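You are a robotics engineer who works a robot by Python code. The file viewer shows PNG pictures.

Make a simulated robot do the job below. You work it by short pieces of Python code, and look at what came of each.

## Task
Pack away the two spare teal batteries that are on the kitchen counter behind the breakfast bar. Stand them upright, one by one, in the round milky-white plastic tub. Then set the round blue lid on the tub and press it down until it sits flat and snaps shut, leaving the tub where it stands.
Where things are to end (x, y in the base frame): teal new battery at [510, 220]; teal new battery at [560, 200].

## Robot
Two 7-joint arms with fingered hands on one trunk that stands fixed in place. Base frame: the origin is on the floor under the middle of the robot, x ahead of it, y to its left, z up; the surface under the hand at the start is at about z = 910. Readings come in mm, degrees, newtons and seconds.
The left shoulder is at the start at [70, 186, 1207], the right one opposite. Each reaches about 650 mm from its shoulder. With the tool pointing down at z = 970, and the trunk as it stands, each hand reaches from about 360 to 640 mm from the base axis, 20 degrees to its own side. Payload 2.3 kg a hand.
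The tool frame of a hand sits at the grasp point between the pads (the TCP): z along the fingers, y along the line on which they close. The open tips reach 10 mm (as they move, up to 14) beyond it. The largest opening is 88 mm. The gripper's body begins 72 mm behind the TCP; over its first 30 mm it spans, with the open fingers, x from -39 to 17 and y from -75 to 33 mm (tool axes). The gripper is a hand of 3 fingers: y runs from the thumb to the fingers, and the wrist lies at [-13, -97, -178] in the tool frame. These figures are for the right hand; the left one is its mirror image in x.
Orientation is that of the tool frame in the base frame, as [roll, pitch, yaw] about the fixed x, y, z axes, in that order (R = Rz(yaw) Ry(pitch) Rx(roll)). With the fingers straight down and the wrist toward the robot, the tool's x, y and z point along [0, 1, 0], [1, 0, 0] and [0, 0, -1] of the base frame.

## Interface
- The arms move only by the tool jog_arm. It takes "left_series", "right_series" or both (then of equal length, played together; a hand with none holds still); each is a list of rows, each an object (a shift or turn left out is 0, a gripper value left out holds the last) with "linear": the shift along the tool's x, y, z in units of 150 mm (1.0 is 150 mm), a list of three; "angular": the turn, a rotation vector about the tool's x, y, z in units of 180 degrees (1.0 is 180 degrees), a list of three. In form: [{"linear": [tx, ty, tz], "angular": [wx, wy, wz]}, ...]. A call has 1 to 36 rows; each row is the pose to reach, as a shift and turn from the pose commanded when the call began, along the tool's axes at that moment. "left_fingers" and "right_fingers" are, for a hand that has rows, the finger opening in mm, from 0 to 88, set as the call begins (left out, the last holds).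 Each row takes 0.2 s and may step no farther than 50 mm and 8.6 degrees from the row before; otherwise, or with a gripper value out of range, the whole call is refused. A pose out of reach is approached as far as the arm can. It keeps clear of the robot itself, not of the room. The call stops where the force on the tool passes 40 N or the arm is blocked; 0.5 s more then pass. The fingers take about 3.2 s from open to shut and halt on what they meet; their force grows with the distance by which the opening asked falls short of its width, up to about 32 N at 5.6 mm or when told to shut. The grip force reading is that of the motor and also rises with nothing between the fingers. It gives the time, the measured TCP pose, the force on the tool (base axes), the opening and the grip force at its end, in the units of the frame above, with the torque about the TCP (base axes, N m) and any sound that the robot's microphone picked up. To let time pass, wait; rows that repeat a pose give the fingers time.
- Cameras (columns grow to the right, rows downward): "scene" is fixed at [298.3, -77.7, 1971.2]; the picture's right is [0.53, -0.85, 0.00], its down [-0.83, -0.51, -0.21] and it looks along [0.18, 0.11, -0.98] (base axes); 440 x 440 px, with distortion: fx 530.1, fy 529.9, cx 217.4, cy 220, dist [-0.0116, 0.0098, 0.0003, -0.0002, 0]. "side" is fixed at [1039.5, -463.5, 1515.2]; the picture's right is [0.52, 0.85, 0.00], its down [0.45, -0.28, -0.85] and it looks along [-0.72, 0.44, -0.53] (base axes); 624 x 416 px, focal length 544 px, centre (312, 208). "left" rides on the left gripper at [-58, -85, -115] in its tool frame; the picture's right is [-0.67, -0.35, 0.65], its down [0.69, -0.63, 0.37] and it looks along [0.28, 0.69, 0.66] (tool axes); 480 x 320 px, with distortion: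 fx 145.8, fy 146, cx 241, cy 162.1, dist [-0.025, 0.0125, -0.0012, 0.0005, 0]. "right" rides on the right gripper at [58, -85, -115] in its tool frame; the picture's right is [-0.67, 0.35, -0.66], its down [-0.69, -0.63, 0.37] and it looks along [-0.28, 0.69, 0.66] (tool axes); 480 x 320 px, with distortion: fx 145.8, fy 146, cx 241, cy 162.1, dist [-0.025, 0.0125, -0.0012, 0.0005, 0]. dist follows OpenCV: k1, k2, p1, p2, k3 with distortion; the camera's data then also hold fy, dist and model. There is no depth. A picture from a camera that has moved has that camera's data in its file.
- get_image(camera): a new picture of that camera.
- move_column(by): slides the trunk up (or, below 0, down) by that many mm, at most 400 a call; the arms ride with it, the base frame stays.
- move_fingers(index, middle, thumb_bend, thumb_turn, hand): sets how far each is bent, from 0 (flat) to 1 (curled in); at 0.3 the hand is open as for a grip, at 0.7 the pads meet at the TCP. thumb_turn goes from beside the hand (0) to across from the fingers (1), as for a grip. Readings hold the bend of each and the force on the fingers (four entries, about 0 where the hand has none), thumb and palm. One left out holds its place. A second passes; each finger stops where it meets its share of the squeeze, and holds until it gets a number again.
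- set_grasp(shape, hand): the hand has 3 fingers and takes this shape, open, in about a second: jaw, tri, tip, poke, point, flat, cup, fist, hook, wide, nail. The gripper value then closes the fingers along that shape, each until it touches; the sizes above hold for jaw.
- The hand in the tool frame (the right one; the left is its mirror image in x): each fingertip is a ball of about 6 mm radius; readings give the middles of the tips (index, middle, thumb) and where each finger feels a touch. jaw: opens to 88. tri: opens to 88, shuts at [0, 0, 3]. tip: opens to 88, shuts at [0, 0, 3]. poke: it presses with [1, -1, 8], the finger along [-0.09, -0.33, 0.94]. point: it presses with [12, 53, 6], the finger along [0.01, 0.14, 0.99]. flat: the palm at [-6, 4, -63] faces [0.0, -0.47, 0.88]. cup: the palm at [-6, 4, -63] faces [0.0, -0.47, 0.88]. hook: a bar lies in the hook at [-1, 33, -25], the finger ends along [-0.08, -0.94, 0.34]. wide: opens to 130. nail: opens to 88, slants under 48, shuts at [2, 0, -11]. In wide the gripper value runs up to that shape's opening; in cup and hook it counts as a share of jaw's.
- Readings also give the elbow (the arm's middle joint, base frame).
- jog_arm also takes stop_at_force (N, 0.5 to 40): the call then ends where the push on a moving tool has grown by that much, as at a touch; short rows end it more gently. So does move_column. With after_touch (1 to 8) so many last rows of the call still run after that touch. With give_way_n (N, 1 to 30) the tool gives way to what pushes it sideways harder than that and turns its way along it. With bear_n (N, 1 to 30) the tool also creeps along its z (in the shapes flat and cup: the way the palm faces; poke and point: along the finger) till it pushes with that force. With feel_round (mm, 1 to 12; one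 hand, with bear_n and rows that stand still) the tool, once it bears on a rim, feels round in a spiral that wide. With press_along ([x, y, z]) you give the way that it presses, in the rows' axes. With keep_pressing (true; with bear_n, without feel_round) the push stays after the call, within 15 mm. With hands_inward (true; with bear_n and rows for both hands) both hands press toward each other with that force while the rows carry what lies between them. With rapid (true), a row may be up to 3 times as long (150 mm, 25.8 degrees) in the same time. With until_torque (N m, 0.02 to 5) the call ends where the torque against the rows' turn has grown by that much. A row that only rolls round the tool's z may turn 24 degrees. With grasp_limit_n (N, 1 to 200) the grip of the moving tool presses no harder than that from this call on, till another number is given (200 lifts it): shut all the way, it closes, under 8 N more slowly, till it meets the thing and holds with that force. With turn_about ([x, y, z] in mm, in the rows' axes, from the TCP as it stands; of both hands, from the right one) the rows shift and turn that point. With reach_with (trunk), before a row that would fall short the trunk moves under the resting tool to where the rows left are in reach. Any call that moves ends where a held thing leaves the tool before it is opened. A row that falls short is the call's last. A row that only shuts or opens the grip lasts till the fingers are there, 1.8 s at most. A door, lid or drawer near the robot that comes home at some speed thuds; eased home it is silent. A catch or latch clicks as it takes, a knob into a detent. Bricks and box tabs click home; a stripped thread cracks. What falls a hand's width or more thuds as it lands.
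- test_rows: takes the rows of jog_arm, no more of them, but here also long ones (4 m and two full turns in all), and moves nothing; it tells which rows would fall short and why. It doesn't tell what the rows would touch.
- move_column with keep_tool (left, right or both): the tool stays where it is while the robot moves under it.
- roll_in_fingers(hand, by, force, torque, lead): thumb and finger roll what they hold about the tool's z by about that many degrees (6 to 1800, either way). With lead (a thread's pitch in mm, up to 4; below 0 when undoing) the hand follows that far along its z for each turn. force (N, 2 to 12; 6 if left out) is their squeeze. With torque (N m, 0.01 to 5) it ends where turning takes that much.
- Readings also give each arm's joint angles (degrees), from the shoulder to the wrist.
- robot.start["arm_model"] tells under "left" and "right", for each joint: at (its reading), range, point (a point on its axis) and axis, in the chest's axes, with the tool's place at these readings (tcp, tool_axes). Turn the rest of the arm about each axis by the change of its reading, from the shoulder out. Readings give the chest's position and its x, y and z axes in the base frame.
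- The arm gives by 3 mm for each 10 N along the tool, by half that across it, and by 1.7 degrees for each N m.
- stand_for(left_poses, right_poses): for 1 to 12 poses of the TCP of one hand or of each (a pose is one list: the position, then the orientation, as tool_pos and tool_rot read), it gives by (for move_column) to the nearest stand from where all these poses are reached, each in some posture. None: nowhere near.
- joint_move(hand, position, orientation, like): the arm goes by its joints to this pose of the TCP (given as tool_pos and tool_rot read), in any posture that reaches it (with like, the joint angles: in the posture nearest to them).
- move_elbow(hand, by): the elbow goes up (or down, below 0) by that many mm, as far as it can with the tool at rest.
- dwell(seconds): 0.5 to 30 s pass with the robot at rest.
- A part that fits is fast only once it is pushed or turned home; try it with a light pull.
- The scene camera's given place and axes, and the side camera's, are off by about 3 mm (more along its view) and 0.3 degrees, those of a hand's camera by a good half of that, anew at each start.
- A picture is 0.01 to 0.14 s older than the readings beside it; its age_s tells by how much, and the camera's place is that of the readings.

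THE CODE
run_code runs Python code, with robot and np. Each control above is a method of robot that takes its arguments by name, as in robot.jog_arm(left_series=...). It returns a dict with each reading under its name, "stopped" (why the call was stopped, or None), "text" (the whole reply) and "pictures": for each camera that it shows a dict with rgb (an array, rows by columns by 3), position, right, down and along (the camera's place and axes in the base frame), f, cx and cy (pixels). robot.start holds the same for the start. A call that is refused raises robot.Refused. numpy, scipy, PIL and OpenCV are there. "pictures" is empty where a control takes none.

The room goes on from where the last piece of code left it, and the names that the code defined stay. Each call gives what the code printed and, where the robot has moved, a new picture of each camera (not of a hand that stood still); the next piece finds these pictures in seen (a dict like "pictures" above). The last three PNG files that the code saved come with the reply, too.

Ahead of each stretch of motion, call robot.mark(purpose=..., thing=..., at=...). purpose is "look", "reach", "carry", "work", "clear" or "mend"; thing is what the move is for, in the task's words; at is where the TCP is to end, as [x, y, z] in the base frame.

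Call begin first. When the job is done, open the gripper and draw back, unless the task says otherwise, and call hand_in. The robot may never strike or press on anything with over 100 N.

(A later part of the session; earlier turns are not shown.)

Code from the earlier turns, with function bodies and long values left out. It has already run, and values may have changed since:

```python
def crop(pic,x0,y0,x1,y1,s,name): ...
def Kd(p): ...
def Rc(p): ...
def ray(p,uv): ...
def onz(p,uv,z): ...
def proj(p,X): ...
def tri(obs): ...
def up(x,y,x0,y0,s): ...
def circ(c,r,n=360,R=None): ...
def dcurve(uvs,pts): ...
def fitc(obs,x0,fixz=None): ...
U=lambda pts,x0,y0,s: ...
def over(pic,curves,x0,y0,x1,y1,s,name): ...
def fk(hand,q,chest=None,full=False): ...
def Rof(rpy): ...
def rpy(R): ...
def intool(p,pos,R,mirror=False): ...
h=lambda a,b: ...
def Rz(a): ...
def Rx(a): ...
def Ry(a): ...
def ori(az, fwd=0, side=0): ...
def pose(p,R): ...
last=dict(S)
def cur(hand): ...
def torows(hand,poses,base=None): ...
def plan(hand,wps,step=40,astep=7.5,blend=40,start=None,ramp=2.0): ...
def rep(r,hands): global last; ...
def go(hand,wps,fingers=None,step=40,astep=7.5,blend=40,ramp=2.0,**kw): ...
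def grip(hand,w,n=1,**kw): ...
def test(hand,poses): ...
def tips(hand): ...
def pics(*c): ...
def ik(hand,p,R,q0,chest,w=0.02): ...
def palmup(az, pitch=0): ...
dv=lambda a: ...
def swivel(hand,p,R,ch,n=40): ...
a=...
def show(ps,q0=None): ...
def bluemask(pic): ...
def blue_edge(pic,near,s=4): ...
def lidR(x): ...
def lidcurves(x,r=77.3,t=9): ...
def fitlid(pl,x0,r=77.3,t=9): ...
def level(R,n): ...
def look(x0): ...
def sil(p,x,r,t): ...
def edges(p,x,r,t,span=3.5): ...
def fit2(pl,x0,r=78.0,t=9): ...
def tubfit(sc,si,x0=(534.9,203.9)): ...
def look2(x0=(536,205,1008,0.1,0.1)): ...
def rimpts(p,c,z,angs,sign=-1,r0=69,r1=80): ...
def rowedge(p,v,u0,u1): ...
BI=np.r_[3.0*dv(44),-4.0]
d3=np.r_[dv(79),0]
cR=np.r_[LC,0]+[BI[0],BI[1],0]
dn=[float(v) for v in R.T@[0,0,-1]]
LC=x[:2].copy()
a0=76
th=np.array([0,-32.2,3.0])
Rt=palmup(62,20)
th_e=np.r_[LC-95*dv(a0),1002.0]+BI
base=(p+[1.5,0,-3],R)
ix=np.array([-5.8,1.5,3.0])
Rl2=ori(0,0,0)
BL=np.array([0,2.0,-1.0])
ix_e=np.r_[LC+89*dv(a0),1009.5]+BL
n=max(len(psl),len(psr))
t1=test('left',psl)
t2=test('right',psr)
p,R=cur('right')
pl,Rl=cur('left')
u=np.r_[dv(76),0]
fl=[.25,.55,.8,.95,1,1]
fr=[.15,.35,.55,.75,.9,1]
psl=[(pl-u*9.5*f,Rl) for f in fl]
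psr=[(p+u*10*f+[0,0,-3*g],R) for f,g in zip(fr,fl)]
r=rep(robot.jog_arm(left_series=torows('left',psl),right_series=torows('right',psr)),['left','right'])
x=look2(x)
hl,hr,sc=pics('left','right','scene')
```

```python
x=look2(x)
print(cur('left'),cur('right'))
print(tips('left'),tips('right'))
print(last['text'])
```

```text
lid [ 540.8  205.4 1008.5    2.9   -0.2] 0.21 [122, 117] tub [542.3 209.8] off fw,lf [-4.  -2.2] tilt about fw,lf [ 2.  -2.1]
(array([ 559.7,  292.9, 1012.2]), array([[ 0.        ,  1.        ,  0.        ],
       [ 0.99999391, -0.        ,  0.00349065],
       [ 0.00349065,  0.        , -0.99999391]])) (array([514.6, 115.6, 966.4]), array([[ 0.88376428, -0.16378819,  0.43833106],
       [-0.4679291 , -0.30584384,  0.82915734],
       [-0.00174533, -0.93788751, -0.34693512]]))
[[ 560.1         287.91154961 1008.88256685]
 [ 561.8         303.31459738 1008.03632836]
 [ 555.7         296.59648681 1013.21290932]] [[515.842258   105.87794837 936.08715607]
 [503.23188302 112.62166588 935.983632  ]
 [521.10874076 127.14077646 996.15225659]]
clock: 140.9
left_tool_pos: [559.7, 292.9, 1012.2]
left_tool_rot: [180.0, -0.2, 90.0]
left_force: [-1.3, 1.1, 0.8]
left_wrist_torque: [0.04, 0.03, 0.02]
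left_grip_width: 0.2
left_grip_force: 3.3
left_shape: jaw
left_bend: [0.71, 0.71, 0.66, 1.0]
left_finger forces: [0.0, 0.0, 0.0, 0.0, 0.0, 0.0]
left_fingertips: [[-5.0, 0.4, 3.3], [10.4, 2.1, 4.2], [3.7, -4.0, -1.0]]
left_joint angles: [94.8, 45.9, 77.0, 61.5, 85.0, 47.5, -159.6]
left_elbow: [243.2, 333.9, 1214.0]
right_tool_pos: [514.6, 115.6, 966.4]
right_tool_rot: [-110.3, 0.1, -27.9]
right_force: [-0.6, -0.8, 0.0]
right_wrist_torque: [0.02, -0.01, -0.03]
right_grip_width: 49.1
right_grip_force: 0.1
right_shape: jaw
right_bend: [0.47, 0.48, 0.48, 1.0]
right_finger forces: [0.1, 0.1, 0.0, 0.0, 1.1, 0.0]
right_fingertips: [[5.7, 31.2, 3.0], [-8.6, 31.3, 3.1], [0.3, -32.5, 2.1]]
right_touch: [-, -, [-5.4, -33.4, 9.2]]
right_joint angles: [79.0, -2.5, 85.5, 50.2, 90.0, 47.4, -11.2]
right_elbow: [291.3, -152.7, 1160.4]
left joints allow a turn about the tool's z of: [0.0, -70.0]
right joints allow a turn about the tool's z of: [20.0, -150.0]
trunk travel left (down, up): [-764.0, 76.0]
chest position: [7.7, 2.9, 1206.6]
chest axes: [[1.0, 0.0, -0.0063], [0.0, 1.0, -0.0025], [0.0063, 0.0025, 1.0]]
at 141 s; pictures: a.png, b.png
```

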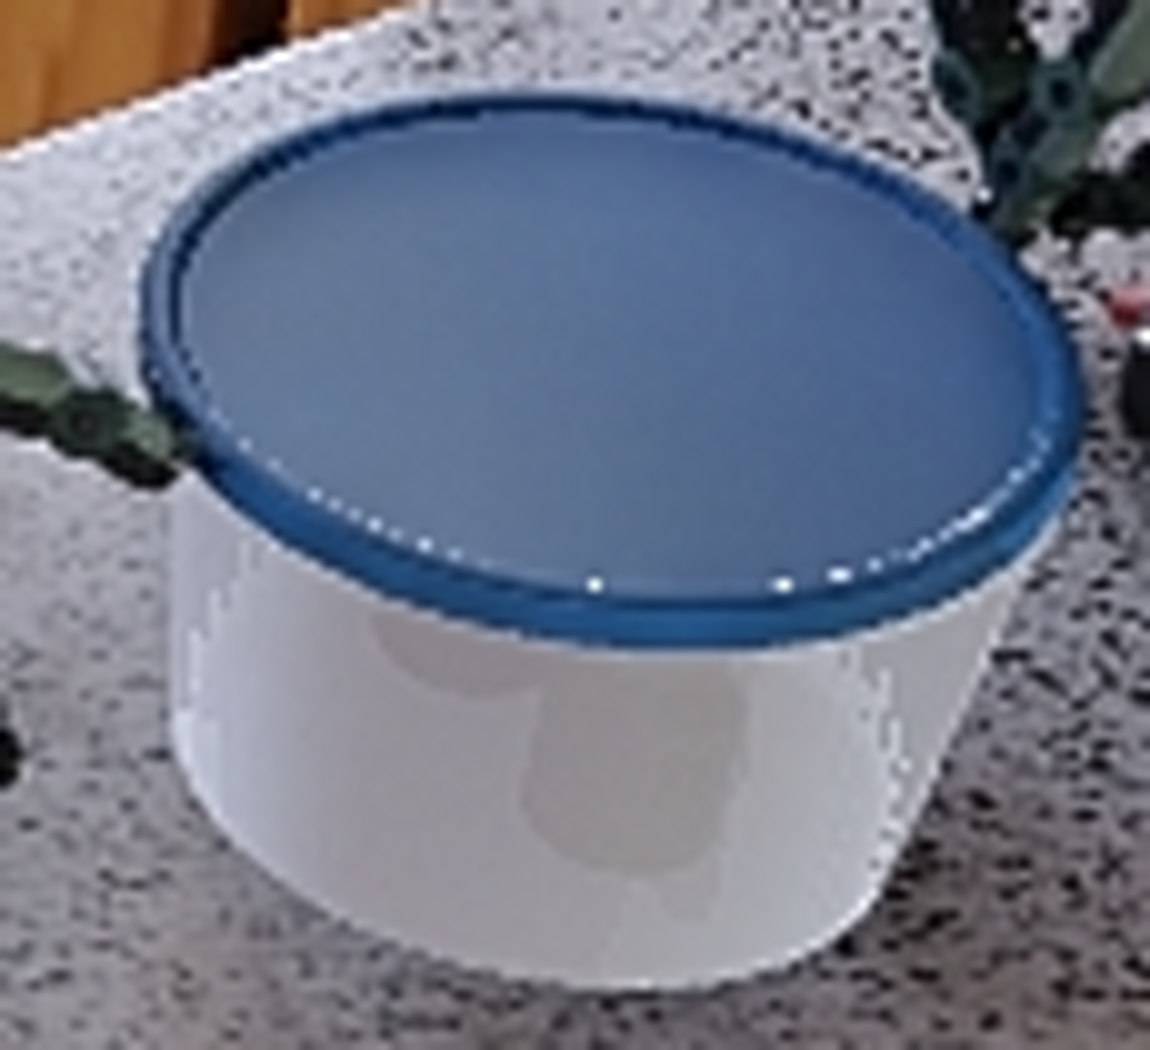

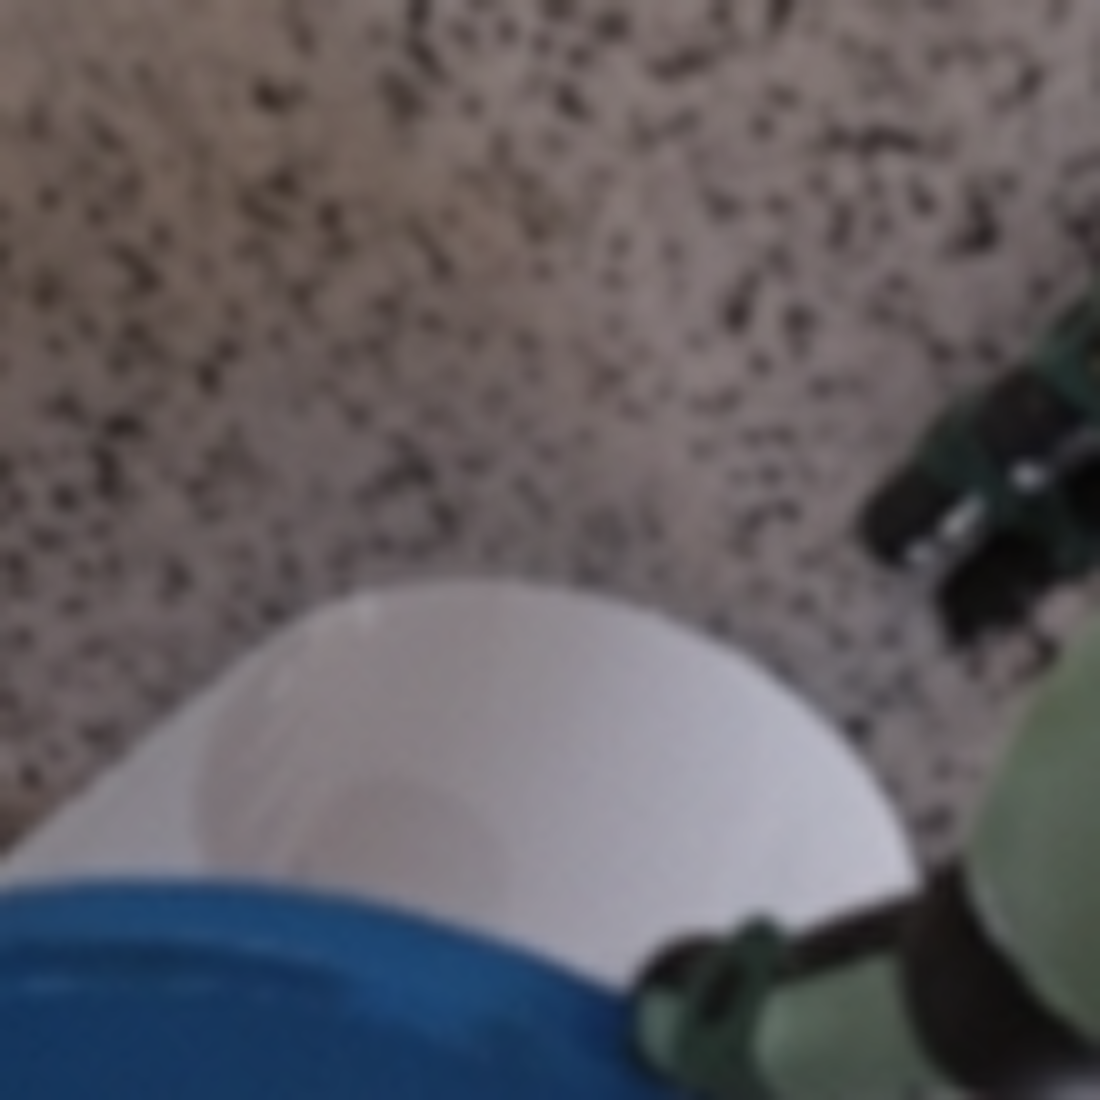

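```python
pl,Rl=cur('left'); pr,Rr=cur('right')
def off(az0,th,sq,r=83.):
    return (r-sq)*dv(az0+th)-r*dv(az0)
print(dv(76))
seq=[(0,.4),(0.4,.7),(1.2,.7),(2.4,.7),(3.8,.7),(5.2,.7),(6.6,.7),(7.8,.7),(8.6,.7),(9,.7)]
PL=[(pl+off(76,t,s),Rl) for t,s in seq]; PR=[(pr+off(256,t,s),Rr) for t,s in seq]
a=test('left',PL); b=test('right',PR)
before=pics('left','right','side','scene')
if a['text'].startswith('every row') and b['text'].startswith('every row'):
    robot.mark(purpose='work',thing='round blue lid',at=[float(v) for v in PR[-1][0]])
    r=rep(robot.jog_arm(left_series=torows('left',PL),right_series=torows('right',PR)),['left','right'])
    x=look2(x)
```

```text
[0.2419219  0.97029573]
Traceback (most recent call last):
  File "code60", line 6, in <module>
    PL=[(pl+off(76,t,s),Rl) for t,s in seq]; PR=[(pr+off(256,t,s),Rr) for t,s in seq]
         ~~^~~~~~~~~~~~
ValueError: operands could not be broadcast together with shapes (3,) (2,)
at 141 s; pictures: none, as the robot has not moved
```

```python
def d3(a): return np.r_[dv(a),0.]
def off(az0,th,sq,r=83.):
    return (r-sq)*d3(az0+th)-r*d3(az0)
PL=[(pl+off(76,t,s),Rl) for t,s in seq]; PR=[(pr+off(256,t,s),Rr) for t,s in seq]
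a=test('left',PL); b=test('right',PR)
before=pics('left','right','side','scene')
if a['text'].startswith('every row') and b['text'].startswith('every row'):
    robot.mark(purpose='work',thing='round blue lid',at=[float(v) for v in PR[-1][0]])
    r=rep(robot.jog_arm(left_series=torows('left',PL),right_series=torows('right',PR)),['left','right'])
    x=look2(x)
```

```text
every row is in reach
left fingertips at the last pose, as now bent (base frame): [[546.0, 290.0, 1009.0], [548.0, 305.0, 1008.0], [542.0, 299.0, 1013.0]]
every row is in reach
right fingertips at the last pose, as now bent (base frame): [[529.0, 105.0, 936.0], [517.0, 112.0, 936.0], [535.0, 126.0, 996.0]]
t 143.4 stopped None
  left {'tool_pos': [544.4, 296.5, 1012.7], 'tool_rot': [180.0, -0.2, 90.0], 'force': [0.2, 2.5, -0.1], 'wrist_torque': [-0.01, 0.03, 0.02], 'grip_width': 0.1, 'grip_force': 3.2, 'shape': 'jaw', 'bend': [0.71, 0.71, 0.66, 1.0], 'finger forces': [4.4, 0.1, 0.1, 0.1, 0.1, 0.0], 'fingertips': [[-5.0, 0.4, 3.3], [9.8, 2.6, 4.2], [4.5, -3.1, -1.0]], 'touch': [[-5.3, -0.1, 2.3], None, None], 'joint angles': [96.1, 49.7, 76.0, 68.2, 82.5, 47.7, -155.9], 'elbow': [235.3, 345.9, 1217.1]}
  right {'tool_pos': [529.5, 114.6, 965.0], 'tool_rot': [-110.2, 0.1, -28.0], 'force': [-0.4, -2.1, -0.8], 'wrist_torque': [0.09, -0.03, 0.01], 'grip_width': 53.9, 'grip_force': 0.0, 'shape': 'jaw', 'bend': [0.47, 0.48, 0.44, 0.99], 'finger forces': [0.1, 0.0, 0.0, 0.0, 2.9, 0.0], 'fingertips': [[5.7, 31.2, 3.0], [-8.6, 31.3, 3.1], [1.1, -32.7, 3.0]], 'touch': [None, None, [-4.6, -35.0, 10.4]], 'joint angles': [77.8, -7.0, 88.5, 38.3, 93.8, 49.0, -21.0], 'elbow': [289.0, -133.6, 1157.8]}
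  {"left joints allow a turn about the tool's z of": [0.0, -70.0], "right joints allow a turn about the tool's z of": [0.0, -140.0], 'trunk travel left (down, up)': [-764.0, 76.0], 'chest position': [7.4, 3.1, 1206.6]}
lid [ 542.7  207.6 1008.9    3.5   -0.5] 0.2 [122, 119] tub [542.4 209.7] off fw,lf [-1.2 -1.7] tilt about fw,lf [ 2.3 -2.7]
at 143 s; pictures: scene, right, left, side, a.png, b.png
```

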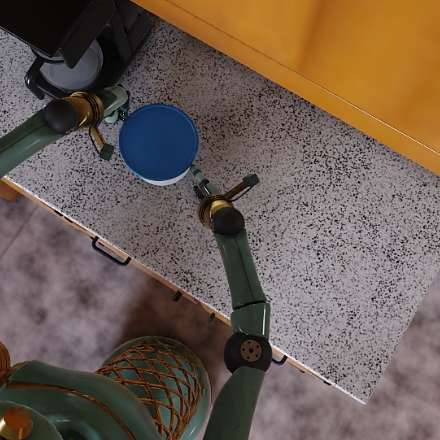

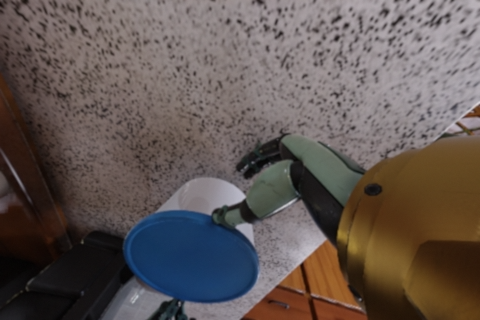

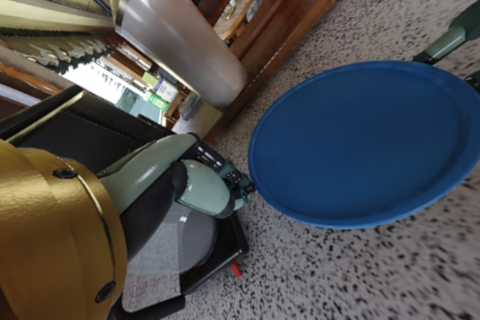

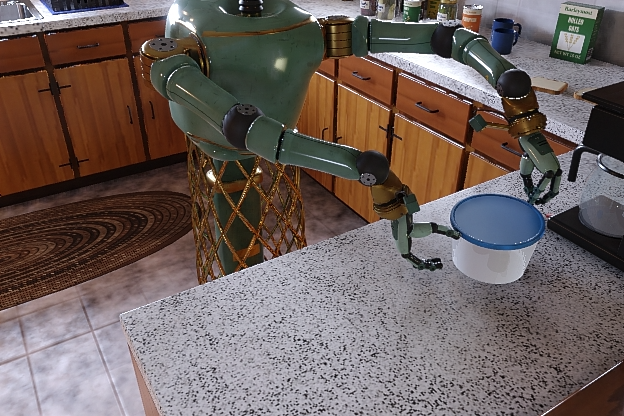

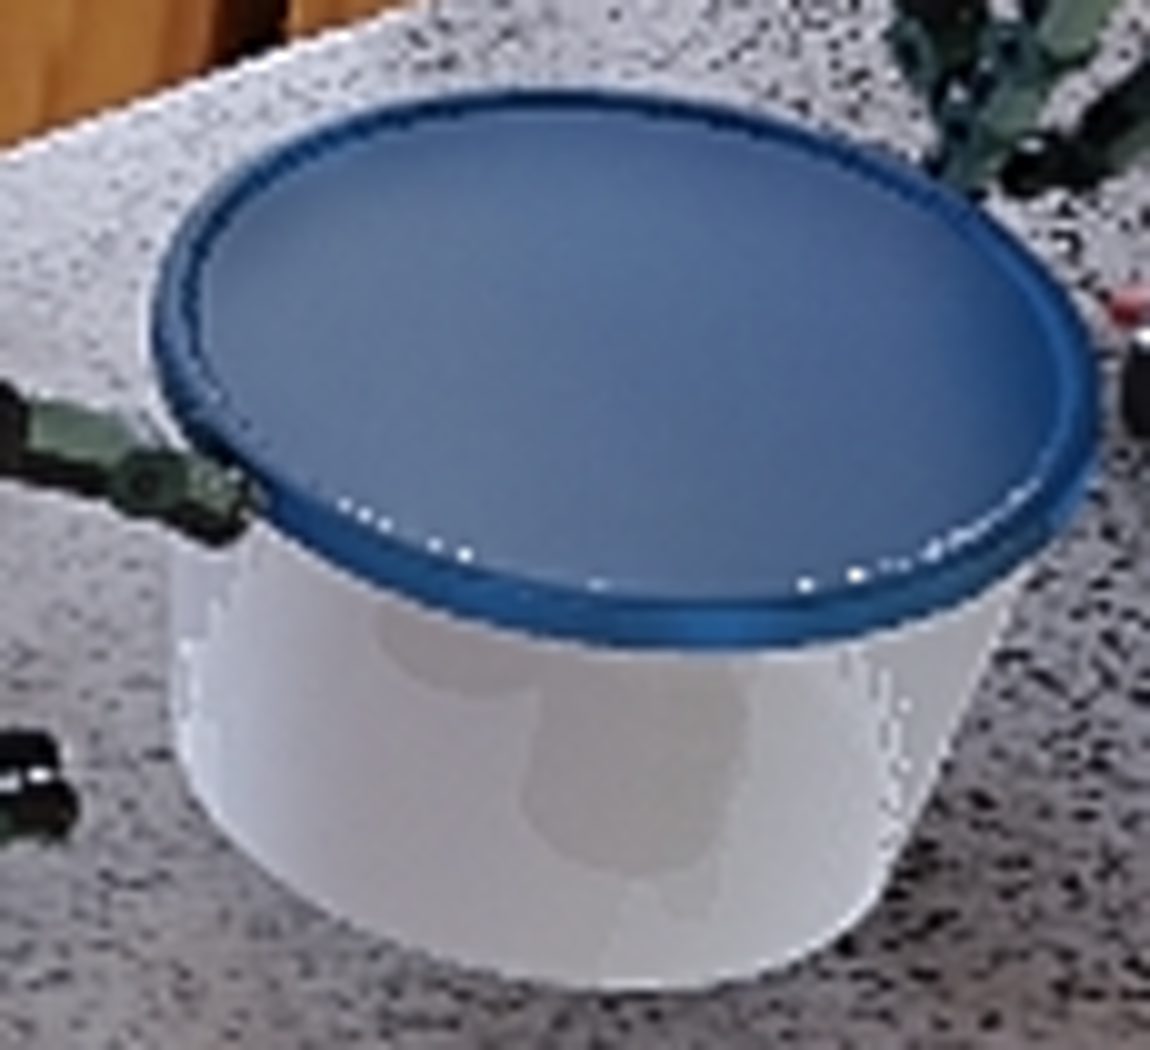

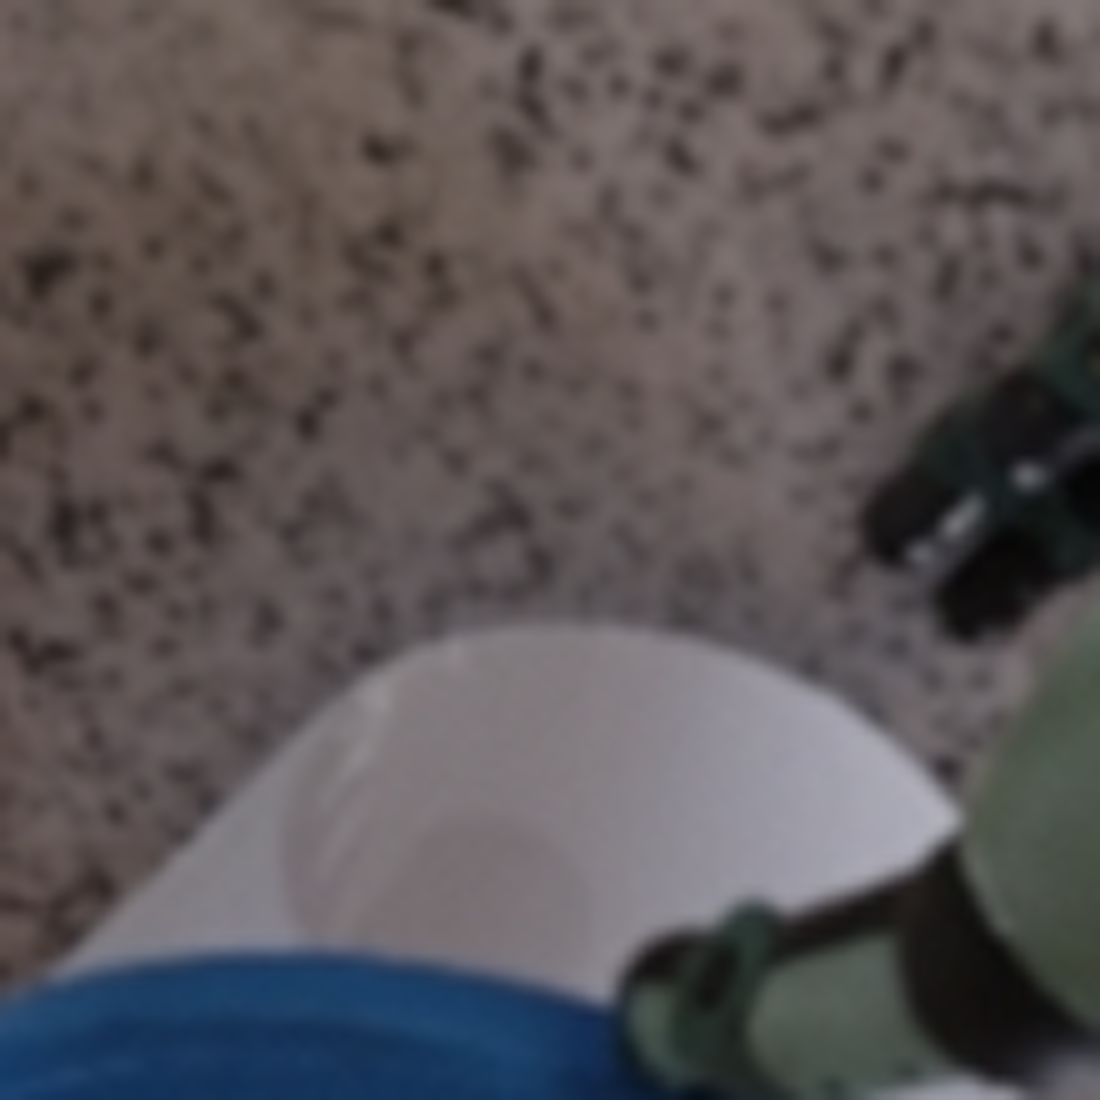

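```python
pl,Rl=cur('left'); pr,Rr=cur('right')
u=d3(85); Z=np.array([0,0,1.])
PL=[(pl+u*a+Z*b,Rl) for a,b in [(1,0),(2.5,0),(4.5,0),(7,1),(9,4),(9,10),(7,16),(4,20)]]
PR=[(pr+u*a,Rr) for a in [0,0,0,.2,.4,.6,.8,1.0]]
robot.mark(purpose='work',thing='round blue lid',at=[float(v) for v in PR[-1][0]])
r=rep(robot.jog_arm(left_series=torows('left',PL),right_series=torows('right',PR)),['left','right'])
x=look2(x)
```

```text
t 145.5 stopped None
  left {'tool_pos': [547.6, 297.9, 1031.3], 'tool_rot': [180.0, -0.1, 90.0], 'force': [-0.3, 0.7, 0.6], 'wrist_torque': [-0.01, 0.01, 0.03], 'grip_width': 0.1, 'grip_force': 2.8, 'shape': 'jaw', 'bend': [0.71, 0.71, 0.66, 1.0], 'finger forces': [0.0, 0.0, 0.1, 0.1, 0.0, 0.0], 'fingertips': [[-5.0, 0.4, 3.3], [10.2, 1.4, 4.5], [3.5, -3.8, -1.0]], 'joint angles': [98.6, 49.9, 76.6, 67.7, 84.2, 50.4, -157.8], 'elbow': [232.1, 348.2, 1225.6]}
  right {'tool_pos': [529.9, 115.3, 966.7], 'tool_rot': [-110.3, 0.1, -27.9], 'force': [-0.5, -0.3, -0.4], 'wrist_torque': [0.01, 0.04, 0.0], 'grip_width': 49.7, 'grip_force': 0.0, 'shape': 'jaw', 'bend': [0.47, 0.48, 0.48, 1.0], 'finger forces': [0.1, 0.1, 0.2, 0.1, 0.1, 0.0], 'fingertips': [[5.7, 31.2, 3.0], [-8.6, 31.3, 3.1], [-0.2, -31.7, 1.7]], 'joint angles': [78.0, -7.4, 88.4, 38.2, 93.7, 49.1, -20.7], 'elbow': [290.7, -133.3, 1157.7]}
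  {"left joints allow a turn about the tool's z of": [0.0, -70.0], "right joints allow a turn about the tool's z of": [0.0, -140.0], 'trunk travel left (down, up)': [-764.0, 76.0], 'chest position': [7.7, 3.0, 1206.6]}
lid [ 541.7  210.7 1005.1   -1.     0.1] 0.22 [122, 117] tub [542.2 209.8] off fw,lf [0.2 1. ] tilt about fw,lf [-0.6  0.7]
at 145 s; pictures: scene, right, left, side, a.png, b.png
```

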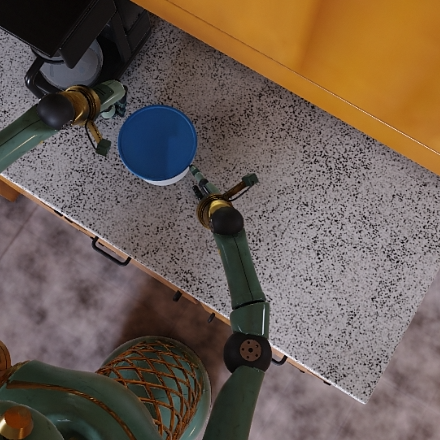

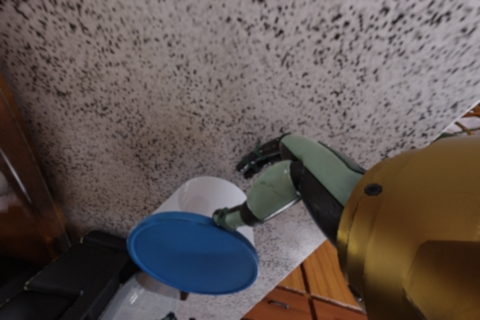

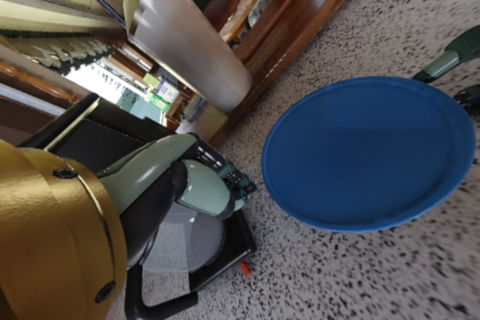

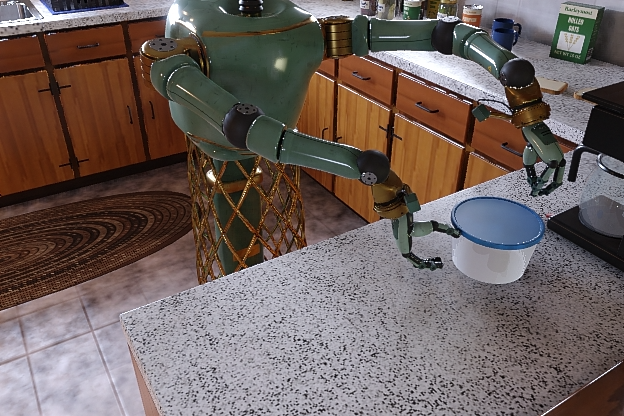

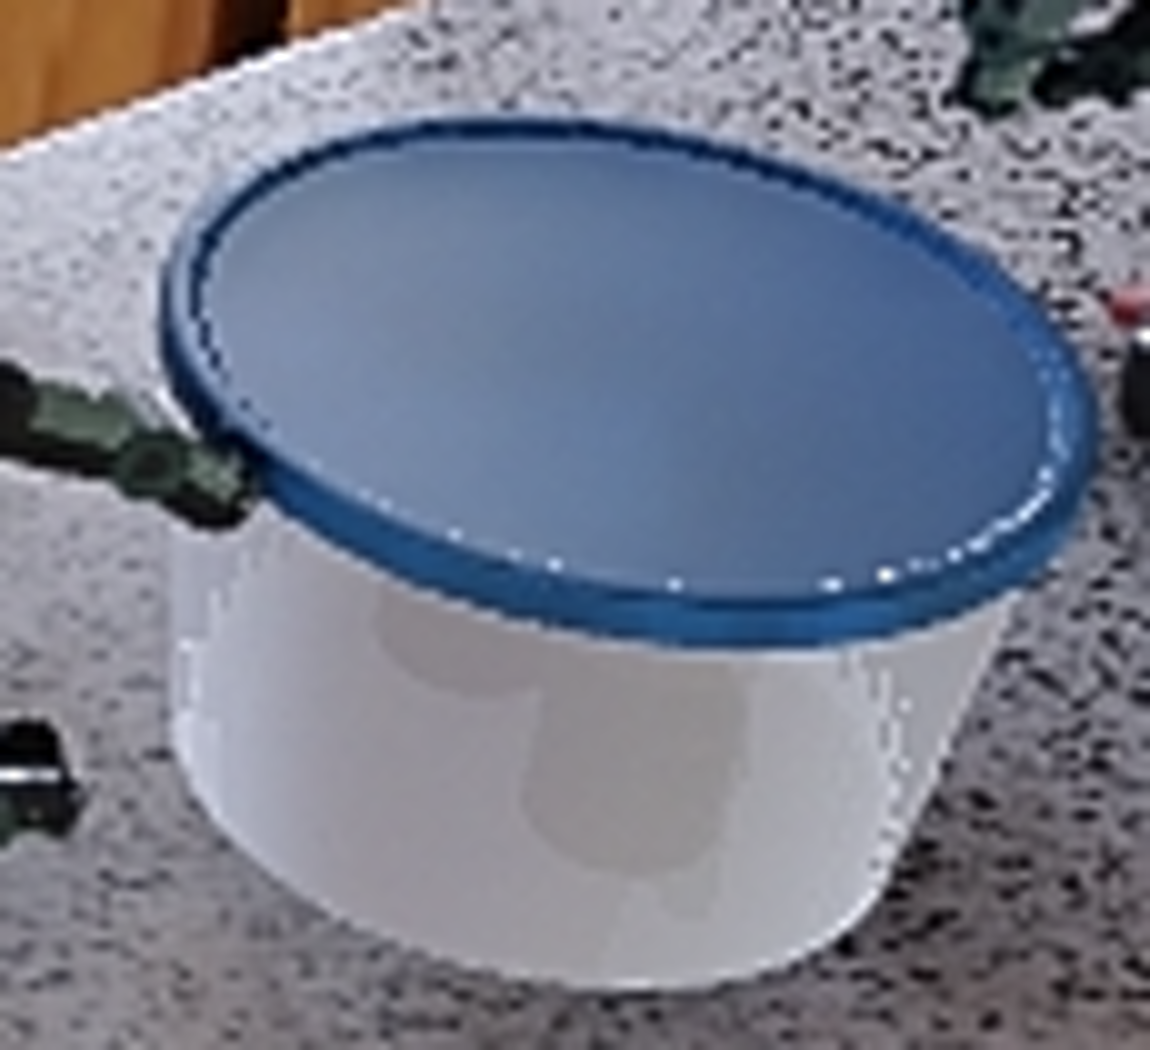

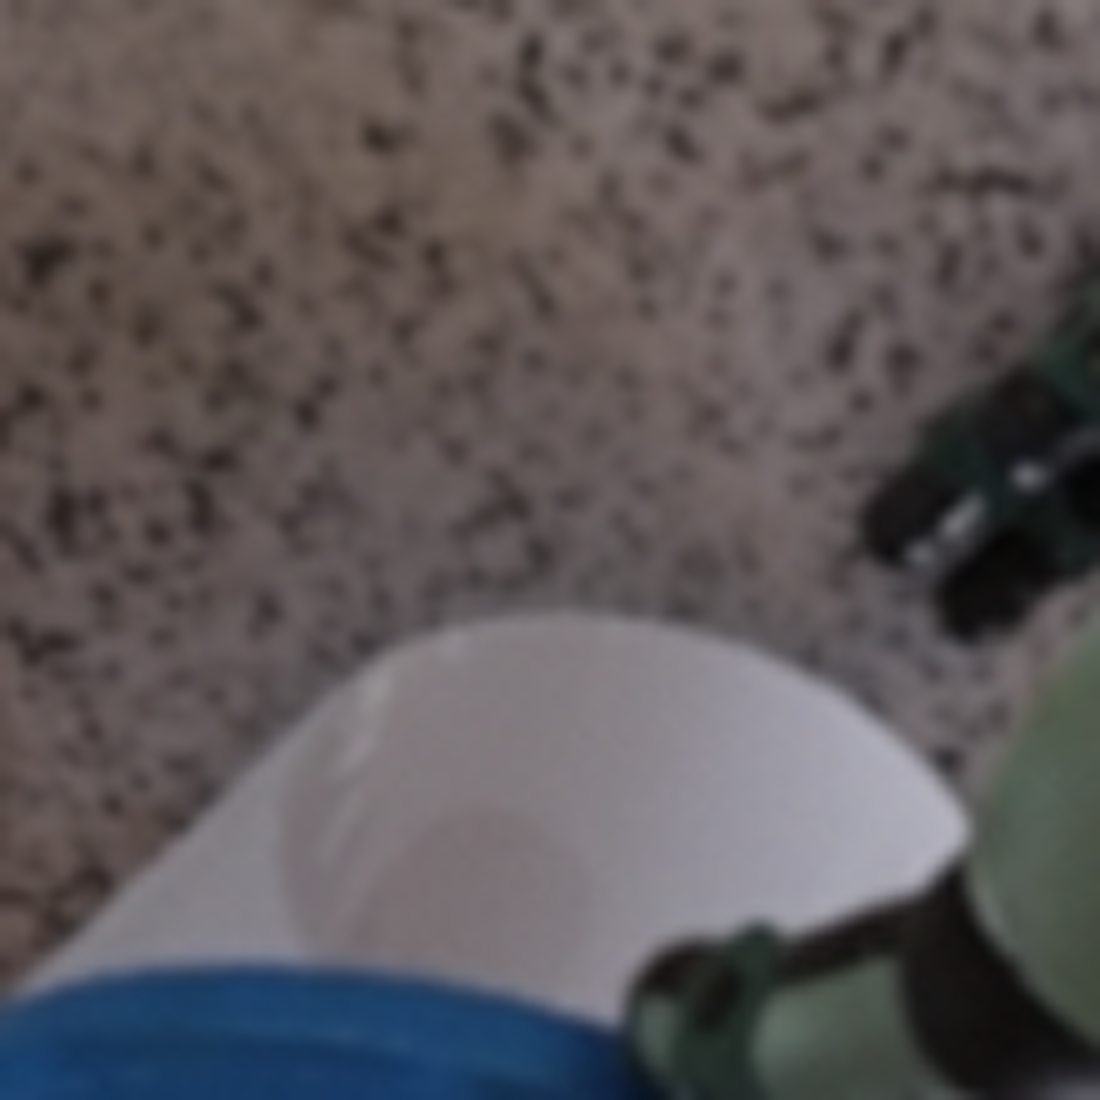

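```python
pl,Rl=cur('left'); pr,Rr=cur('right')
tgt=np.array([541,208.5,1014.5])
PL=plan('left',[(np.array([541.5,212,1031]),Rl),(tgt,Rl)],step=25,blend=14)
n=len(PL); PR=[(pr-u*5*min(1,(i+1)/3),Rr) for i in range(n)]
a=test('left',PL)
assert a['text'].startswith('every row')
robot.mark(purpose='reach',thing='round blue lid',at=[float(v) for v in tgt])
r=rep(robot.jog_arm(left_series=torows('left',PL),right_series=torows('right',PR)),['left','right'])
x=look2(x)
robot.mark(purpose='work',thing='round blue lid',at=[541,208.5,1009])
still={'linear':[0,0,0],'angular':[0,0,0]}
r=rep(robot.jog_arm(left_series=[still]*10,bear_n=28),['left'])
print(r['text'])
x=look2(x)
```

```text
every row is in reach
left fingertips at the last pose, as now bent (base frame): [[540.0, 205.0, 1012.0], [542.0, 220.0, 1011.0], [536.0, 214.0, 1016.0]]
t 147.7 stopped None
  left {'tool_pos': [538.4, 210.0, 1014.9], 'tool_rot': [180.0, -0.1, 90.0], 'force': [-0.8, 1.0, -0.4], 'wrist_torque': [0.02, -0.02, -0.01], 'grip_width': 0.1, 'grip_force': 3.1, 'shape': 'jaw', 'bend': [0.71, 0.71, 0.66, 1.0], 'finger forces': [0.1, 0.0, 0.1, 0.0, 0.0, 0.1], 'fingertips': [[-5.0, 0.4, 3.3], [10.2, 1.4, 4.5], [3.5, -3.8, -1.0]], 'joint angles': [99.5, 42.5, 72.0, 80.4, 71.6, 51.6, -132.1], 'elbow': [252.2, 325.7, 1229.2]}
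  right {'tool_pos': [528.3, 111.3, 965.6], 'tool_rot': [-110.3, 0.1, -27.9], 'force': [0.3, 0.3, 1.3], 'wrist_torque': [-0.01, 0.0, -0.01], 'grip_width': 49.7, 'grip_force': 0.1, 'shape': 'jaw', 'bend': [0.47, 0.48, 0.48, 1.0], 'finger forces': [0.0, 0.0, 0.0, 0.0, 0.1, 0.0], 'fingertips': [[5.7, 31.2, 3.0], [-8.6, 31.3, 3.1], [-0.2, -31.7, 1.7]], 'joint angles': [78.0, -5.6, 88.0, 40.7, 93.3, 48.8, -19.7], 'elbow': [290.9, -141.1, 1157.6]}
  {"left joints allow a turn about the tool's z of": [20.0, -70.0], "right joints allow a turn about the tool's z of": [10.0, -150.0], 'trunk travel left (down, up)': [-764.0, 76.0], 'chest position': [7.8, 2.4, 1206.6]}
lid [ 541.8  211.  1004.8   -1.     0. ] 0.26 [89, 103] tub [542.2 209.9] off fw,lf [0.5 1.1] tilt about fw,lf [-0.7  0.7]
t 150.0 stopped None
  left {'tool_pos': [540.3, 209.6, 1008.0], 'tool_rot': [178.8, 0.2, 90.2], 'force': [5.3, 3.3, 27.5], 'mean force': [4.28, 2.16, 21.25], 'wrist_torque': [0.01, -0.06, 0.0], 'grip_width': 3.3, 'grip_force': 3.7, 'shape': 'jaw', 'bend': [0.71, 0.72, 0.63, 1.0], 'finger forces': [17.0, 14.8, 0.0, 0.0, 0.0, 0.0], 'fingertips': [[-5.1, -2.0, 2.1], [10.4, 0.8, 1.0], [3.9, -5.9, -2.0]], 'touch': [[-6.1, 0.7, 7.4], [6.6, -1.6, 6.0], None], 'joint angles': [97.7, 41.3, 71.6, 77.5, 71.0, 48.8, -132.5], 'elbow': [257.7, 321.2, 1222.0]}
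  {"left joints allow a turn about the tool's z of": [20.0, -70.0], 'trunk travel left (down, up)': [-764.0, 76.0], 'chest position': [1.4, 0.7, 1206.5], 'heard': 'snap'}
clock: 150.0
left_tool_pos: [540.3, 209.6, 1008.0]
left_tool_rot: [178.8, 0.2, 90.2]
left_force: [5.3, 3.3, 27.5]
left_mean force: [4.28, 2.16, 21.25]
left_wrist_torque: [0.01, -0.06, 0.0]
left_grip_width: 3.3
left_grip_force: 3.7
left_shape: jaw
left_bend: [0.71, 0.72, 0.63, 1.0]
left_finger forces: [17.0, 14.8, 0.0, 0.0, 0.0, 0.0]
left_fingertips: [[-5.1, -2.0, 2.1], [10.4, 0.8, 1.0], [3.9, -5.9, -2.0]]
left_touch: [[-6.1, 0.7, 7.4], [6.6, -1.6, 6.0], -]
left_joint angles: [97.7, 41.3, 71.6, 77.5, 71.0, 48.8, -132.5]
left_elbow: [257.7, 321.2, 1222.0]
right_tool_pos: [524.6, 108.7, 966.5]
right_tool_rot: [-110.3, 0.0, -27.9]
right_force: [0.6, 0.1, 0.3]
right_mean force: [-0.02, -0.04, -0.32]
right_wrist_torque: [0.01, -0.01, -0.02]
right_grip_width: 49.7
right_grip_force: 0.0
right_shape: jaw
right_bend: [0.47, 0.48, 0.48, 1.0]
right_finger forces: [0.1, 0.0, 0.0, 0.0, 0.0, 0.0]
right_fingertips: [[5.7, 31.2, 3.0], [-8.6, 31.3, 3.1], [-0.2, -31.7, 1.7]]
right_joint angles: [77.7, -6.6, 88.5, 38.4, 93.9, 49.2, -21.3]
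right_elbow: [288.3, -133.0, 1159.1]
left joints allow a turn about the tool's z of: [20.0, -70.0]
trunk travel left (down, up): [-764.0, 76.0]
chest position: [1.4, 0.7, 1206.5]
chest axes: [[1.0, 0.0, -0.001], [0.0, 1.0, -0.0004], [0.001, 0.0004, 1.0]]
heard: snap
lid [ 541.3  210.4 1003.6   -1.1    0.1] 0.22 [87, 96] tub [542.2 209.4] off fw,lf [-0.1  1.3] tilt about fw,lf [-0.8  0.8]
at 150 s; pictures: scene, right, left, side, a.png, b.png
```

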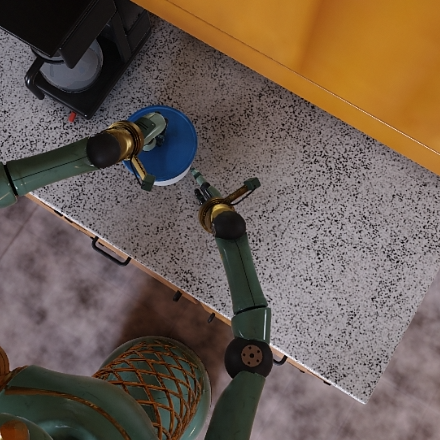

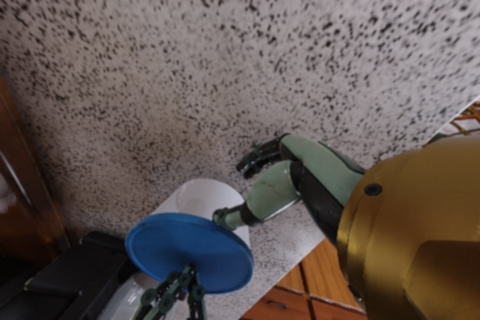

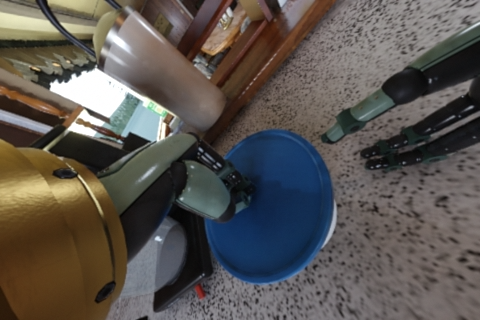

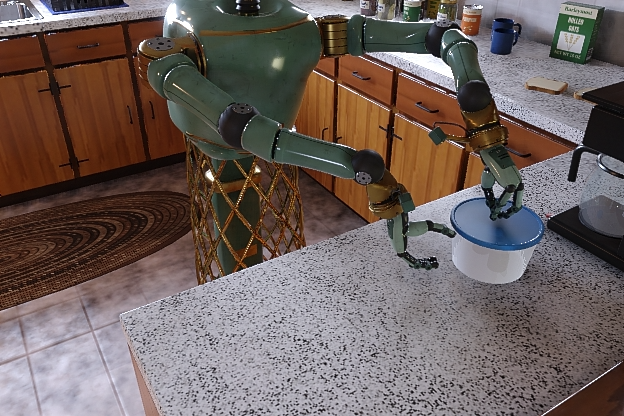

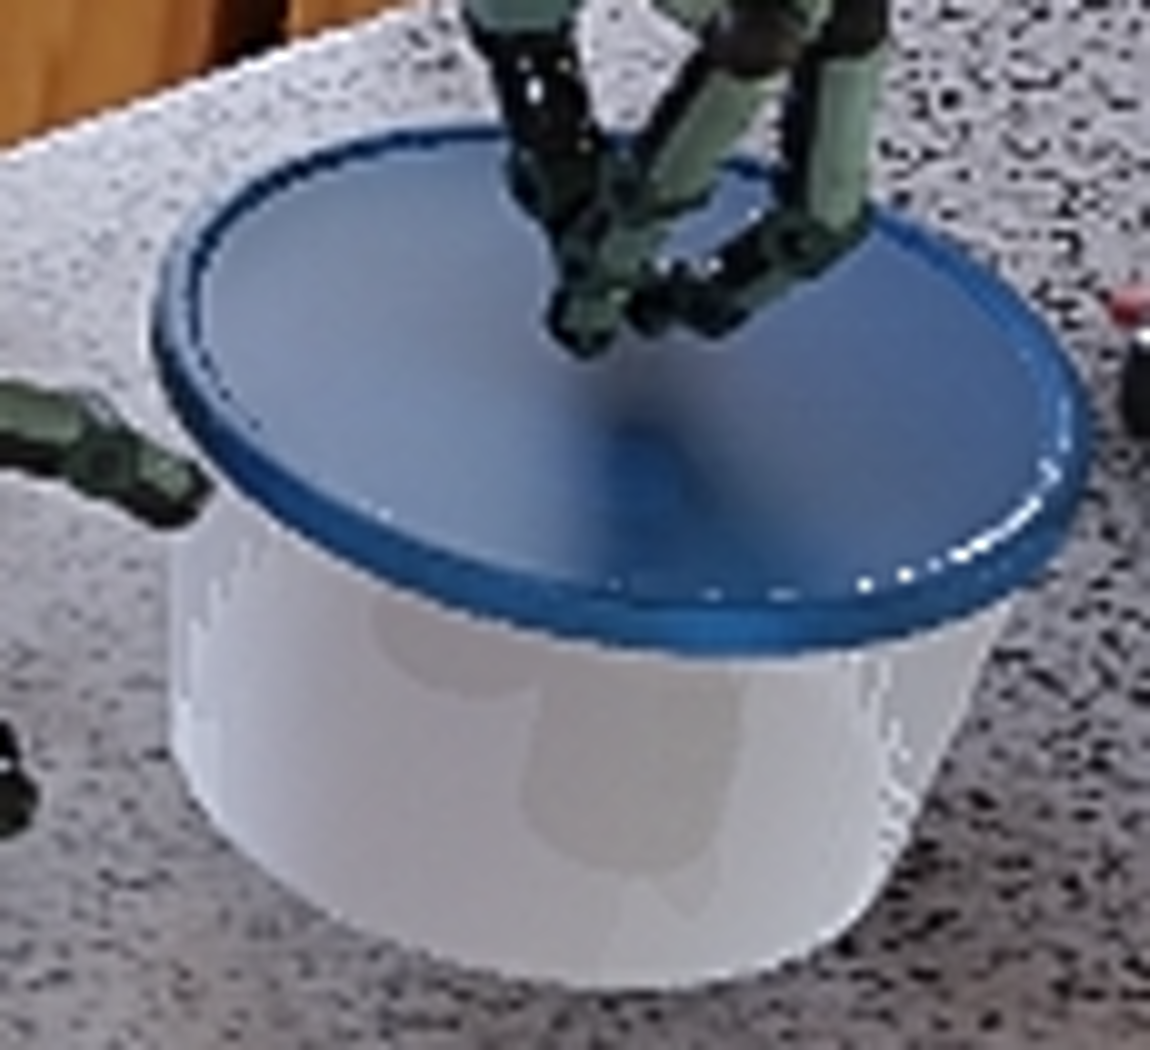

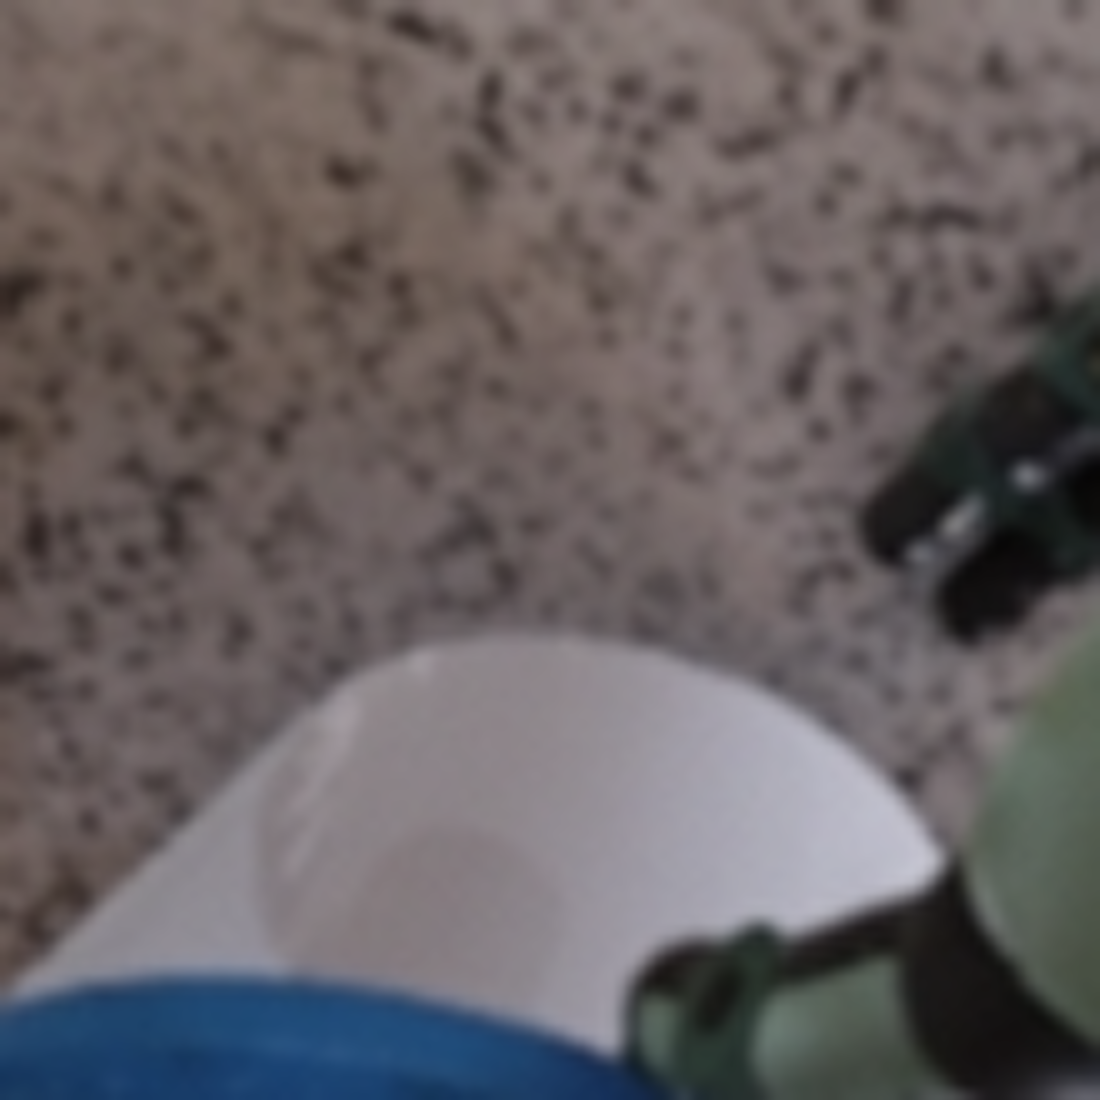

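```python
pl,_=cur('left'); pr,Rr=cur('right')
R0=ori(0,0,0)
w=d3(36)
for fwd in (0,8,15):
    Rn=ori(0,fwd,0)
    tip=np.array([541.8,210.3,999.5])+np.array(BL)+w*90
    tcp=tip-Rn@np.array([-5,.4,3.3])
    print(fwd,np.round(tcp,1),np.round(Rn[:,2],2))
    r_=robot.test_rows(left_series=torows('left',[(tcp+Z*25,Rn),(tcp,Rn)],base=(pl,R0))); print(r_['text'])
PR=plan('right',[(pr+d3(245)*95+Z*70,Rr)],step=25)
test('right',PR);print(len(PR))
```

```text
0 [ 614.2  270.2 1001.8] [ 0.  0. -1.]
left hand would fall short: row 1, 2 (row 1: joint 7 at its end (1 is at the shoulder); short by 22.0 mm and 0.0 degrees; no clear posture reaches the last pose from here; it does with the tool turned by [21.0, -21.0, 0.0] degrees about the base axes; with reach_with the robot looks for a place from which the rows are in reach)
left fingertips at the last pose, as now bent (base frame): [[611.0, 266.0, 987.0], [614.0, 281.0, 988.0], [607.0, 275.0, 991.0]]
8 [ 613.8  270.2 1001.7] [ 0.14  0.   -0.99]
every row is in reach
left fingertips at the last pose, as now bent (base frame): [[611.0, 266.0, 987.0], [614.0, 281.0, 988.0], [607.0, 275.0, 990.0]]
15 [ 613.4  270.2 1001.6] [ 0.26  0.   -0.97]
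every row is in reach
left fingertips at the last pose, as now bent (base frame): [[611.0, 266.0, 986.0], [614.0, 281.0, 988.0], [606.0, 275.0, 989.0]]
every row is in reach
right fingertips at the last pose, as now bent (base frame): [[489.0, 15.0, 1006.0], [476.0, 22.0, 1006.0], [494.0, 36.0, 1065.0]]
7
at 150 s; pictures: scene, side
```

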